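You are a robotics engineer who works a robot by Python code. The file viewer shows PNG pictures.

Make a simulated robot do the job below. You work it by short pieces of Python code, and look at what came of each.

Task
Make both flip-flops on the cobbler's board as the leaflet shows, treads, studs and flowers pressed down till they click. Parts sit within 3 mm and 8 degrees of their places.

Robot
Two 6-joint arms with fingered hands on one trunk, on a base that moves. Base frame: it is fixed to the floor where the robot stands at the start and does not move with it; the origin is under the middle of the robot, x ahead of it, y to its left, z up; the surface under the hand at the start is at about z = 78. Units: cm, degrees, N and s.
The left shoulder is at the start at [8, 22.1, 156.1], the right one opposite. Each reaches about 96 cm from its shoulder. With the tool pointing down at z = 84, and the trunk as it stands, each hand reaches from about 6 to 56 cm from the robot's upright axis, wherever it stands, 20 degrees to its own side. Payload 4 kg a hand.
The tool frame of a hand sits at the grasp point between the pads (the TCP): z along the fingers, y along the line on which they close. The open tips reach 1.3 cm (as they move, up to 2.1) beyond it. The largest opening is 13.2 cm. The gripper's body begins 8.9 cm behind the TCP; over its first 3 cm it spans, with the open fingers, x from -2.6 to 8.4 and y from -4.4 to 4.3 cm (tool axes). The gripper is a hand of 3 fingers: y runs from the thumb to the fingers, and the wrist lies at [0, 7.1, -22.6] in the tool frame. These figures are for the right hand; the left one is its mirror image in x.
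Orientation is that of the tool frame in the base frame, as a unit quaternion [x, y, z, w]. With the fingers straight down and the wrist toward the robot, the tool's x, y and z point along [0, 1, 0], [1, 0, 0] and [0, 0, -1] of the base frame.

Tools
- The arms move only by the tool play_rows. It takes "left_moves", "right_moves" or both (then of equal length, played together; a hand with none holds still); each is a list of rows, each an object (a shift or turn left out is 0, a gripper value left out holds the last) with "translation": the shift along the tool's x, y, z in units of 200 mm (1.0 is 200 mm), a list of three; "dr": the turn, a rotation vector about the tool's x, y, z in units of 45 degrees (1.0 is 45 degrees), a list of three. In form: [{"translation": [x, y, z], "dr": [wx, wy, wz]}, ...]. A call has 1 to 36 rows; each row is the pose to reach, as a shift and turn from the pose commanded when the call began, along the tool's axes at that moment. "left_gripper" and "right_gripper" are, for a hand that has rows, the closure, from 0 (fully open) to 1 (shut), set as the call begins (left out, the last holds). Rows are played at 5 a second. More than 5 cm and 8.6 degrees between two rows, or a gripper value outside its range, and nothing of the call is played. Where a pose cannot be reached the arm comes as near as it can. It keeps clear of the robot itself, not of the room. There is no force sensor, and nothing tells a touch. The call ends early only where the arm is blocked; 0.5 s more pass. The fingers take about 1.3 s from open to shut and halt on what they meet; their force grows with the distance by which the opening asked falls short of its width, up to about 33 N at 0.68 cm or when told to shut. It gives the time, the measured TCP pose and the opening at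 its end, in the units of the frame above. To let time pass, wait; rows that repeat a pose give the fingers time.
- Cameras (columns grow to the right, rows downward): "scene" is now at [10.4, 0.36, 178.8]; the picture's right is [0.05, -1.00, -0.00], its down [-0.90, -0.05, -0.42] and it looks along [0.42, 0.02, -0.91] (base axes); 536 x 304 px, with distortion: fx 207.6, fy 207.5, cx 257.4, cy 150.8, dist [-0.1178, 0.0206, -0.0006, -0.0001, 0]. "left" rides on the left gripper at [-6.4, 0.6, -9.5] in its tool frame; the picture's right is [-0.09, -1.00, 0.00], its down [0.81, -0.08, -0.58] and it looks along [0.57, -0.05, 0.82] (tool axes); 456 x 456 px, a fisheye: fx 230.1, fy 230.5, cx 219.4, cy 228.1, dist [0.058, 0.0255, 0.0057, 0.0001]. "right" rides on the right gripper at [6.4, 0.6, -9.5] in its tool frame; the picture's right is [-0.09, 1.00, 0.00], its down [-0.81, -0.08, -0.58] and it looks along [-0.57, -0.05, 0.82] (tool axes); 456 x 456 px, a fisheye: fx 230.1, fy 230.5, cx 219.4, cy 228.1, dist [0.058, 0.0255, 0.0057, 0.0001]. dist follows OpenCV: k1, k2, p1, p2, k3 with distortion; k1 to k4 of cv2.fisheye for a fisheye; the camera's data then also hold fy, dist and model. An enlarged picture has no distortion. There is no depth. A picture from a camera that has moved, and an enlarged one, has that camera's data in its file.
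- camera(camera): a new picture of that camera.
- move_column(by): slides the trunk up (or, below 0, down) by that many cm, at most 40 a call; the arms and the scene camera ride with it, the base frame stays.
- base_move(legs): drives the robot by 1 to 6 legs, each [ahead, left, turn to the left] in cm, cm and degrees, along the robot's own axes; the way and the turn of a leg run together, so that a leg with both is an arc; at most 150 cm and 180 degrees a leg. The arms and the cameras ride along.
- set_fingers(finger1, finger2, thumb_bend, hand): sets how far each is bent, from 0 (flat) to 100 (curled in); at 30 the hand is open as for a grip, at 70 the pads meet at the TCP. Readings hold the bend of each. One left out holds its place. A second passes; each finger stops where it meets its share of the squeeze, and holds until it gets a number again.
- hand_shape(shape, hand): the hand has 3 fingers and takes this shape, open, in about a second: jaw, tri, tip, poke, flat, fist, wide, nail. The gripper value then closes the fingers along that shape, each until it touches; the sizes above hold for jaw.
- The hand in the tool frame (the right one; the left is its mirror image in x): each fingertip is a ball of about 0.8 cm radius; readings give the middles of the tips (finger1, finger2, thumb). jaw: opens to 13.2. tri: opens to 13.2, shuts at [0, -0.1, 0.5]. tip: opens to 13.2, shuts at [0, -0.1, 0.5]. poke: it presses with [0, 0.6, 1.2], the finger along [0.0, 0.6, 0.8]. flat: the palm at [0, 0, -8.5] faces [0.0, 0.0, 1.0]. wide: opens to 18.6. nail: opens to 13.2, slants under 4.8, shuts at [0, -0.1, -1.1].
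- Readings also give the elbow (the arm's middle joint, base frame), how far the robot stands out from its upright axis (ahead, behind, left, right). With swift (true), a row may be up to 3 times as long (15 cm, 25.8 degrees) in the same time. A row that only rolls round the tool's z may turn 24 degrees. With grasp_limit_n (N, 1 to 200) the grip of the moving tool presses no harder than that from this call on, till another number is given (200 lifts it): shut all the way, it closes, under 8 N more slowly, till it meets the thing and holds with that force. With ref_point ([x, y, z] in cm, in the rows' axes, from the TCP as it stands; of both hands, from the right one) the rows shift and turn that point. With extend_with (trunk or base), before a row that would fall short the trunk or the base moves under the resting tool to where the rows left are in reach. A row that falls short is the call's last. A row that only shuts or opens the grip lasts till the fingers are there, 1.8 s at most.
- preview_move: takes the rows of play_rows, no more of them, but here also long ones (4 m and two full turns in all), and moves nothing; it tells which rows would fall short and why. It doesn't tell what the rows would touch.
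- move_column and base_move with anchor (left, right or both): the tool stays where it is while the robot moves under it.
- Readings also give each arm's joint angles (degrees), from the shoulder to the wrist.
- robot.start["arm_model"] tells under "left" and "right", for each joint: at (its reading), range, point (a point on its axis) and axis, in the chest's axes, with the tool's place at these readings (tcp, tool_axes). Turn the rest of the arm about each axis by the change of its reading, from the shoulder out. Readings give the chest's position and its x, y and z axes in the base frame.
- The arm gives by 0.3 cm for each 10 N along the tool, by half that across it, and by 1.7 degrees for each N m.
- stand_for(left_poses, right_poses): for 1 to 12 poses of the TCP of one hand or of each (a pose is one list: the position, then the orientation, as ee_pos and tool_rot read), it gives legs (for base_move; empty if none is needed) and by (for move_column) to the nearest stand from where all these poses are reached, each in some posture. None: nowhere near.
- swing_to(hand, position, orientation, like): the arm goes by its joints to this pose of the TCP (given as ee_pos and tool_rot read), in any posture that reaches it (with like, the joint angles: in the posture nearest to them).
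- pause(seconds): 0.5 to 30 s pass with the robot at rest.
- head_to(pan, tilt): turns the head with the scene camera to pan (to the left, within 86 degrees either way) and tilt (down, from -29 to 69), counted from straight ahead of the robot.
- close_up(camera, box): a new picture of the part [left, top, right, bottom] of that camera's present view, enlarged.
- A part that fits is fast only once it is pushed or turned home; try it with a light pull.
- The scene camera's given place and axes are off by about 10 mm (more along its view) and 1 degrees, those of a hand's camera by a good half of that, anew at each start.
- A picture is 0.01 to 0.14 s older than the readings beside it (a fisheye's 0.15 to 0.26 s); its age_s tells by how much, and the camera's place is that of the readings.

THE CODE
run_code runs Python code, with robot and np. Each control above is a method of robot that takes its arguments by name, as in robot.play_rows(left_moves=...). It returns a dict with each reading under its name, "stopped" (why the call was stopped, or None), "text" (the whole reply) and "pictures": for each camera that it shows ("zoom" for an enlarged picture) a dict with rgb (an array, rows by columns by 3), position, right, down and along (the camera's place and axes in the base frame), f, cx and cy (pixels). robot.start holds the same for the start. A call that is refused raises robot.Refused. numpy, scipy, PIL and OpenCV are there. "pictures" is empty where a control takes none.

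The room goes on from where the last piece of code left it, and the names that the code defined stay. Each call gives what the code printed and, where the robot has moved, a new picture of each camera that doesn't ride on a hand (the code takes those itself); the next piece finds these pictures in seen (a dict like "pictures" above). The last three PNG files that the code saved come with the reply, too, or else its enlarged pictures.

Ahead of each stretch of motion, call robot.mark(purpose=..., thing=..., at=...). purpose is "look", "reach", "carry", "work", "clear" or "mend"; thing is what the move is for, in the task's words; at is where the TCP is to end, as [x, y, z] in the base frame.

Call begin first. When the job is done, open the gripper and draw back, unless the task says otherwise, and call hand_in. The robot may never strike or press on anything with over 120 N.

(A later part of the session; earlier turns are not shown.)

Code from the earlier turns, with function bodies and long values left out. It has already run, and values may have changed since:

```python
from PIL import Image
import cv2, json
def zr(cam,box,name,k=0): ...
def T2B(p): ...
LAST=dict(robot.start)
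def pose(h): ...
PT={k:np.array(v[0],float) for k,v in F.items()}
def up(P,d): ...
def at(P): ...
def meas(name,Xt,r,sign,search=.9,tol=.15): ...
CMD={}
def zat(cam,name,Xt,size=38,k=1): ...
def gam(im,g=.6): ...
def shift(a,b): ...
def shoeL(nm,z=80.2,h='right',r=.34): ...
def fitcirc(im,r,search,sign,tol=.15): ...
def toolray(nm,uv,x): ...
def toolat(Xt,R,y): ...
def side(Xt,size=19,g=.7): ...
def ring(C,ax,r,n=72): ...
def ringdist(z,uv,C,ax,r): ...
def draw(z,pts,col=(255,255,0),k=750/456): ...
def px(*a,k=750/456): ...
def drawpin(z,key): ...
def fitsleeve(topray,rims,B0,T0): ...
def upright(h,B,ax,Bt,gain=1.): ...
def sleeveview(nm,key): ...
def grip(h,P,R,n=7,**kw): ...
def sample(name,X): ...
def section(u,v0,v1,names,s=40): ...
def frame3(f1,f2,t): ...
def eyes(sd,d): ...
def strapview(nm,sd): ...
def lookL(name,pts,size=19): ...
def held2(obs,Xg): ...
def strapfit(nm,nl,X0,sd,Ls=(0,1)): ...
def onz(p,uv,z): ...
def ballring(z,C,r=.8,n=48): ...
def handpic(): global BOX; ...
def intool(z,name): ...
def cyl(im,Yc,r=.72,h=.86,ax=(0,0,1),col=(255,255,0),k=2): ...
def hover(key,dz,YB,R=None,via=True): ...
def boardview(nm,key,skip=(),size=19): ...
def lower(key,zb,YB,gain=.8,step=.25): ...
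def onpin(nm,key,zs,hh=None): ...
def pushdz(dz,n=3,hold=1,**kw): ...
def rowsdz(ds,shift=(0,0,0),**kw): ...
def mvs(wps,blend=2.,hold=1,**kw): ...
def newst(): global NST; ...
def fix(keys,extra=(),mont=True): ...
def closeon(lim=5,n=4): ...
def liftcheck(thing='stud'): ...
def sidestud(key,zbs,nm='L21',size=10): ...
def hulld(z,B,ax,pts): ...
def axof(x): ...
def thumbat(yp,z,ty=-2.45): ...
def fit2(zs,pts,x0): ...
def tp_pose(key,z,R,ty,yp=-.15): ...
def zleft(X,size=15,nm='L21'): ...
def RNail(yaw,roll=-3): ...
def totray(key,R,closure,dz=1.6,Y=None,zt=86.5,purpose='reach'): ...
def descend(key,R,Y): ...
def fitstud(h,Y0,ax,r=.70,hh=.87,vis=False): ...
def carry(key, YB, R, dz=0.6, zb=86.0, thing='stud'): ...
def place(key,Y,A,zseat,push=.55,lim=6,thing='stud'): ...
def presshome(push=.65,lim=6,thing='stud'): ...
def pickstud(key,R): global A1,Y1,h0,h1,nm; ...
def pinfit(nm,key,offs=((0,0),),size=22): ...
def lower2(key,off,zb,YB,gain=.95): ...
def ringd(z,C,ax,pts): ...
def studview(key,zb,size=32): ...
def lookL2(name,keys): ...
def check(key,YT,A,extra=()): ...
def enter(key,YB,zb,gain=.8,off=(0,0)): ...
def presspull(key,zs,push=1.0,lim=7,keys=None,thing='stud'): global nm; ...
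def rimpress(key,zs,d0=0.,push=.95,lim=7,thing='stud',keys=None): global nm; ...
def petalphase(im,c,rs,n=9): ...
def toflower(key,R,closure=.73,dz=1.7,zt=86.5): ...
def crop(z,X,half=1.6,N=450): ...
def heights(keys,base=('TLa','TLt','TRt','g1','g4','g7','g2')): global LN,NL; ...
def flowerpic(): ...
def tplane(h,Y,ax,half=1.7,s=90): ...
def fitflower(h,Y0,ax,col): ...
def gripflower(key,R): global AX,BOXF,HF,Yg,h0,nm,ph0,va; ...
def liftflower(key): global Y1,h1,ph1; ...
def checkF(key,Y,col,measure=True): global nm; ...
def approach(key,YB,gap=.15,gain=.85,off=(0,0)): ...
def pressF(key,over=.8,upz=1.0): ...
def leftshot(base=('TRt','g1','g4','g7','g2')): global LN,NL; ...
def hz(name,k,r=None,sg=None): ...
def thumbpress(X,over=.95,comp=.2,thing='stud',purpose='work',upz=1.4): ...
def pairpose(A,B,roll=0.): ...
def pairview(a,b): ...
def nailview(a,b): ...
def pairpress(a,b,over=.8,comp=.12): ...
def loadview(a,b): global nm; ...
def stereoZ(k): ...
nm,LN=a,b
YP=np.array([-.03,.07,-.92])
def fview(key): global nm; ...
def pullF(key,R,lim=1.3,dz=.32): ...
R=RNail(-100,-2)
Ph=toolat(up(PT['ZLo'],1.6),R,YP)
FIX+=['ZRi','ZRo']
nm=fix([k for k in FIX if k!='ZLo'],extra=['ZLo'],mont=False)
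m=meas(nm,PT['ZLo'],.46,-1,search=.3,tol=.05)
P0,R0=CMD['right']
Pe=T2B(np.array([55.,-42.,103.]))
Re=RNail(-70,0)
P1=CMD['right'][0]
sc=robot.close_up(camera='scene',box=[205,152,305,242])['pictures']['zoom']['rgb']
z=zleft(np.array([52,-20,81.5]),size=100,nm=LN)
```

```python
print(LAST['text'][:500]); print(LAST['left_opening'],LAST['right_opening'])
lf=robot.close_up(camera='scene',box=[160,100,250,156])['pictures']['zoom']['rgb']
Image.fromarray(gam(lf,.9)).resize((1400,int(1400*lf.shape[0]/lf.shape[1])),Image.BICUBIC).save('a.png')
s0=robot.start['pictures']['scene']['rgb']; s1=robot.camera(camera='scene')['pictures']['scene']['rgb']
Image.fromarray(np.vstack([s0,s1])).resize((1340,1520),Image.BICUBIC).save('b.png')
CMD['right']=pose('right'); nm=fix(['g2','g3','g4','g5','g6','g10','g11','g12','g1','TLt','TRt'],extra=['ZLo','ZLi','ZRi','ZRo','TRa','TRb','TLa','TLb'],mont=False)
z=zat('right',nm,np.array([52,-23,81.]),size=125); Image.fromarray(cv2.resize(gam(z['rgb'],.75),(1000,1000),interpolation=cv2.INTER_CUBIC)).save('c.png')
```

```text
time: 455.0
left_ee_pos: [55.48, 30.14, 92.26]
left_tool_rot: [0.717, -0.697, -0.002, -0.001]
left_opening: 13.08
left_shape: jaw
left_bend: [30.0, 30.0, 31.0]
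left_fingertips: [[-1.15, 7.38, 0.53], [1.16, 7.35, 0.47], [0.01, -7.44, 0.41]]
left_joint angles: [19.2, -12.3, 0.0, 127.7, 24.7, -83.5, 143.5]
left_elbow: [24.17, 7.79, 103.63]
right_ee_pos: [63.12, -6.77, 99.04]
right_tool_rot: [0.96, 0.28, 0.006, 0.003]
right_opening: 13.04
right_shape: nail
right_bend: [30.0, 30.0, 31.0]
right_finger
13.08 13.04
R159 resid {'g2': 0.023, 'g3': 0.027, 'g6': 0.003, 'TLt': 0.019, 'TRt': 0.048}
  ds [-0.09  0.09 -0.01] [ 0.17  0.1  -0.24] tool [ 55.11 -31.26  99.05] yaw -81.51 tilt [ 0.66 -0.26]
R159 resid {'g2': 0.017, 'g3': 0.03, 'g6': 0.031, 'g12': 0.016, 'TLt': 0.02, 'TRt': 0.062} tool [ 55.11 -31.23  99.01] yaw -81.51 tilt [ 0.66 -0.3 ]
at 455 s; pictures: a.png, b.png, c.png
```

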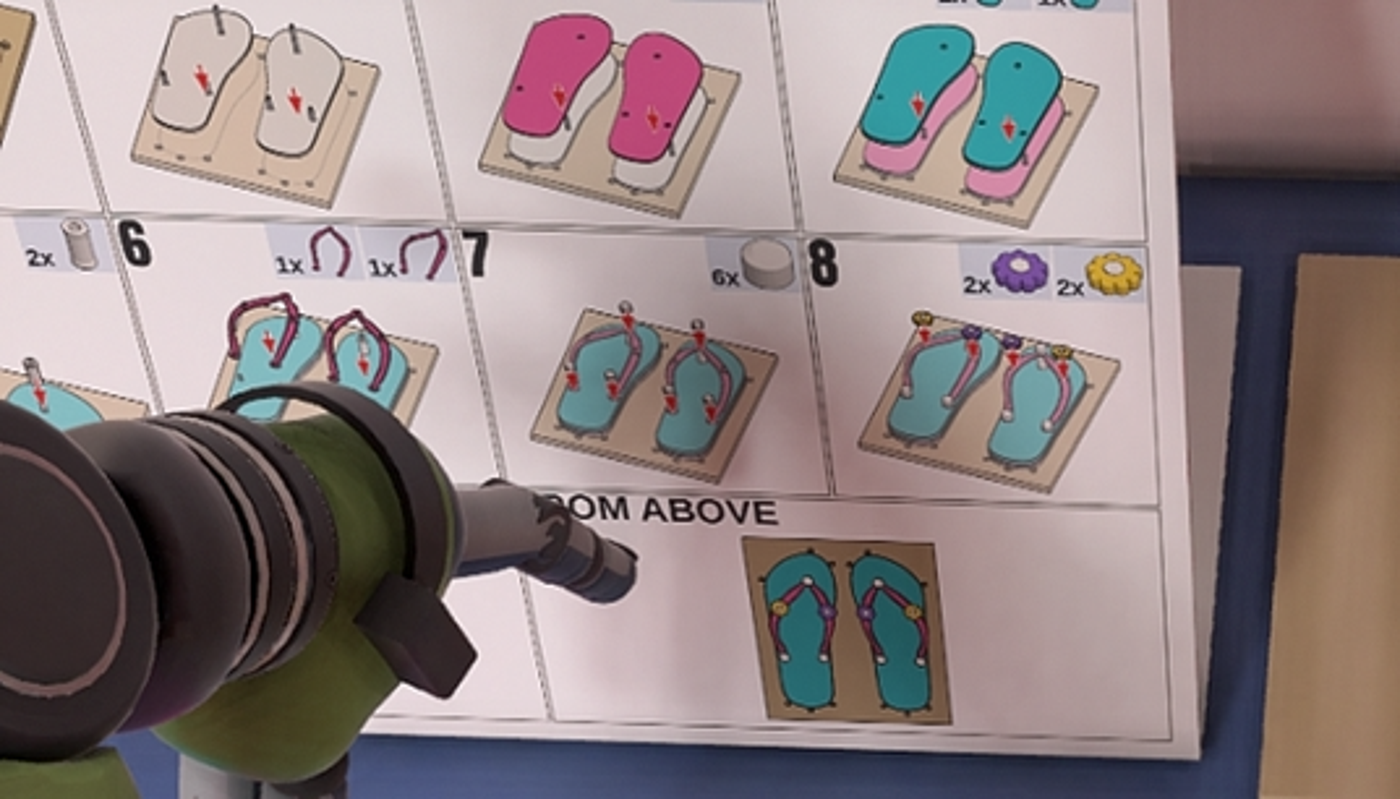

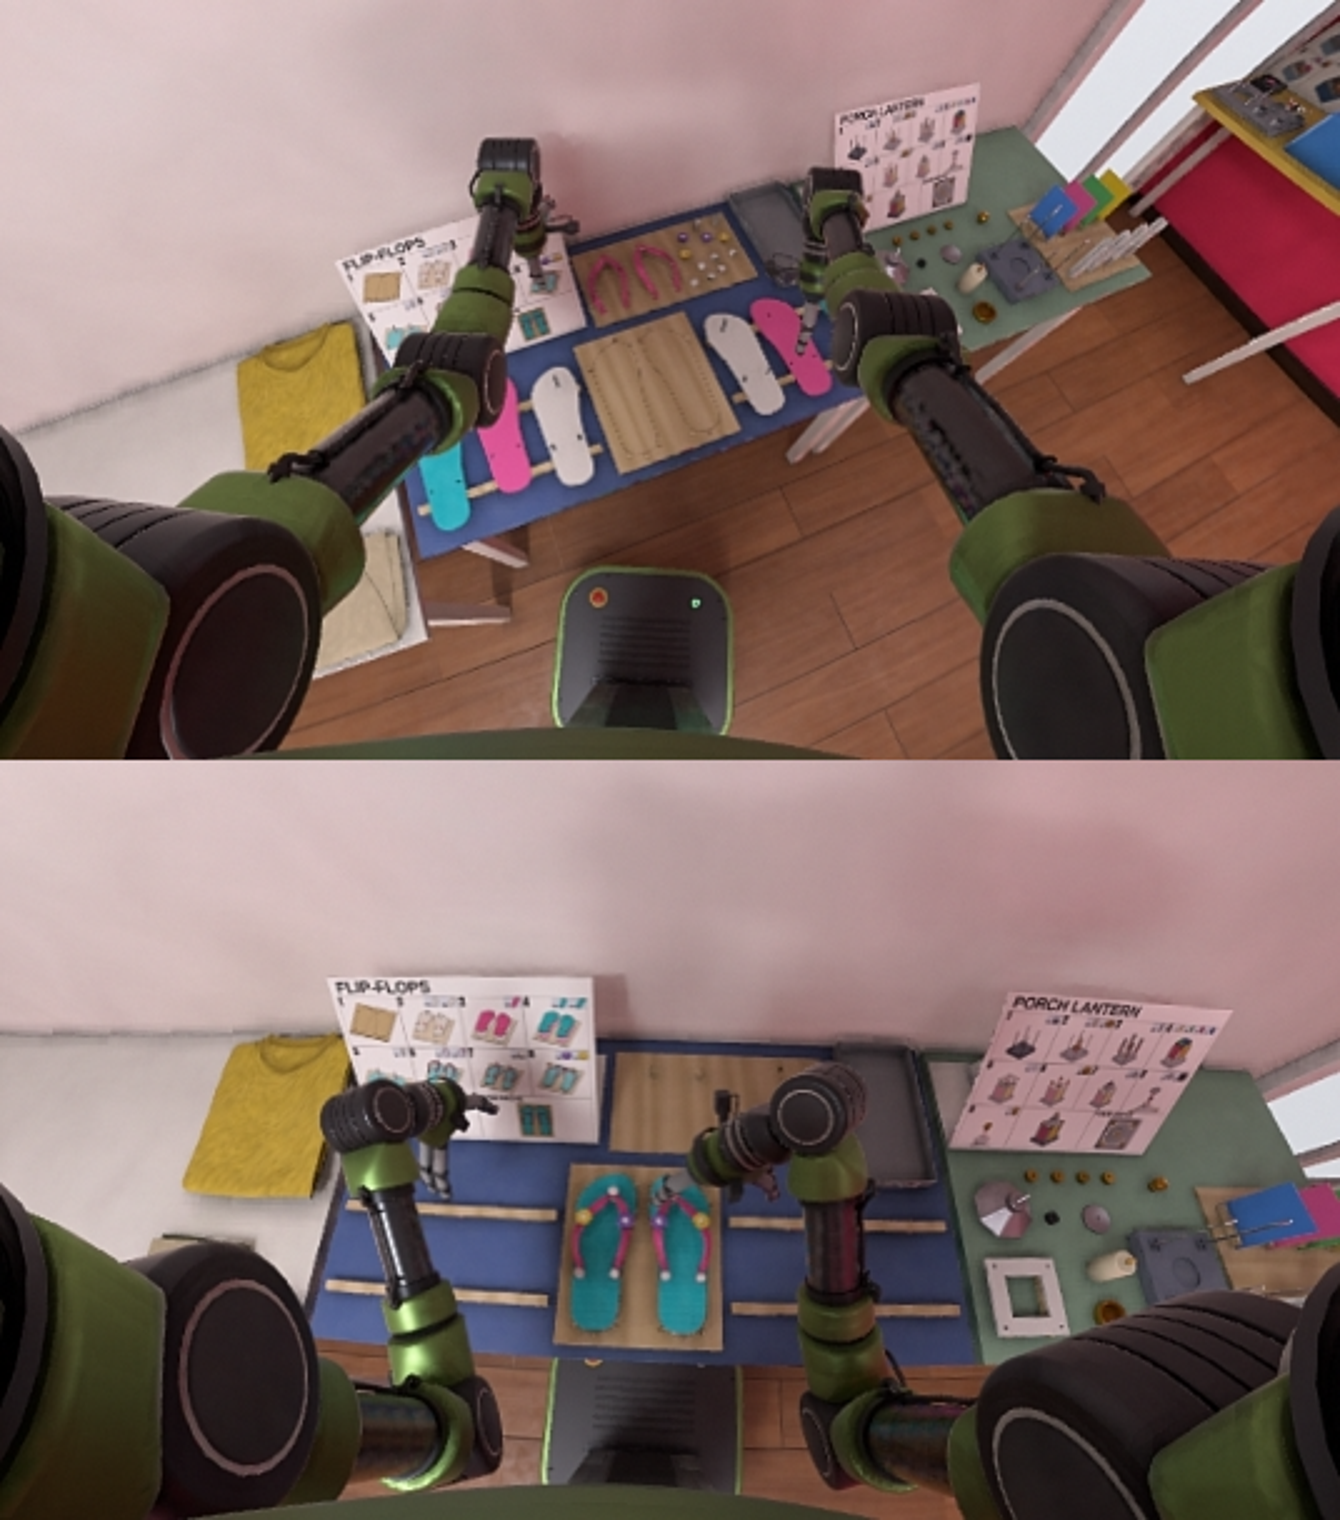

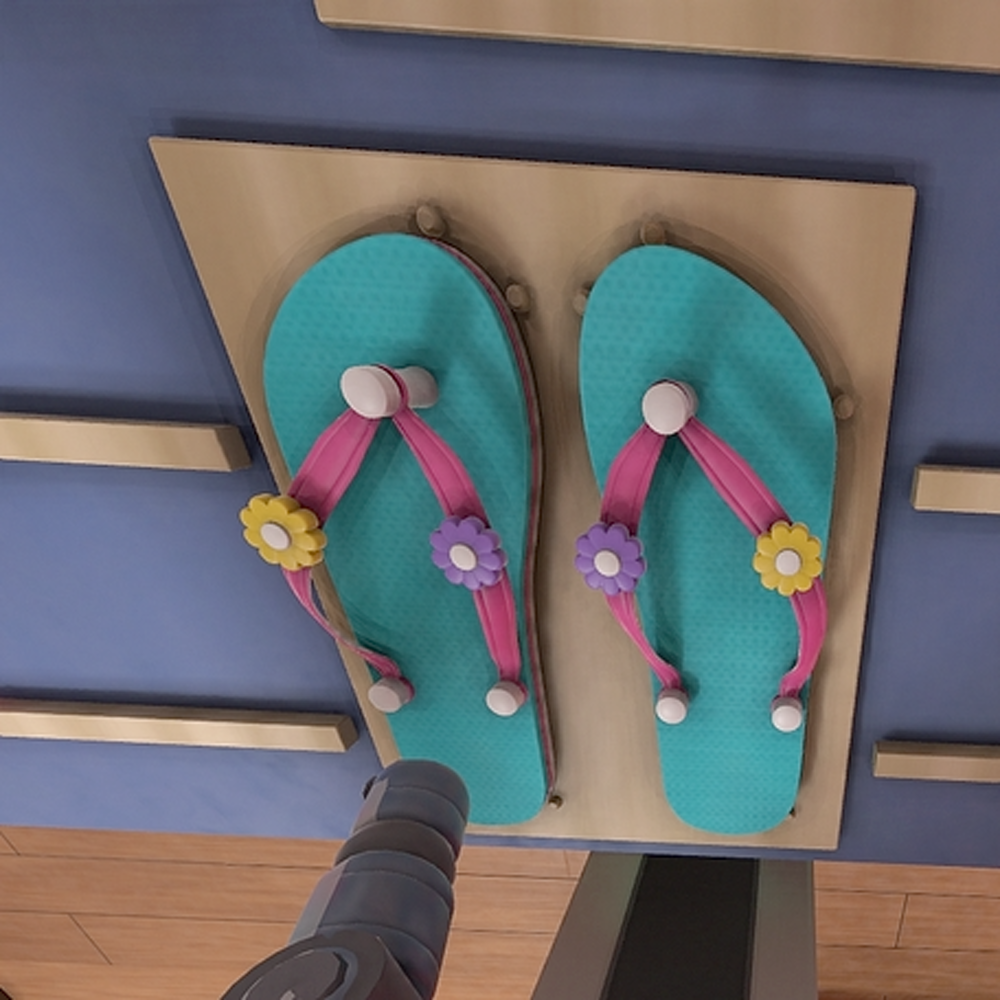

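Request:
hand_in()

```text
Handed in.
```

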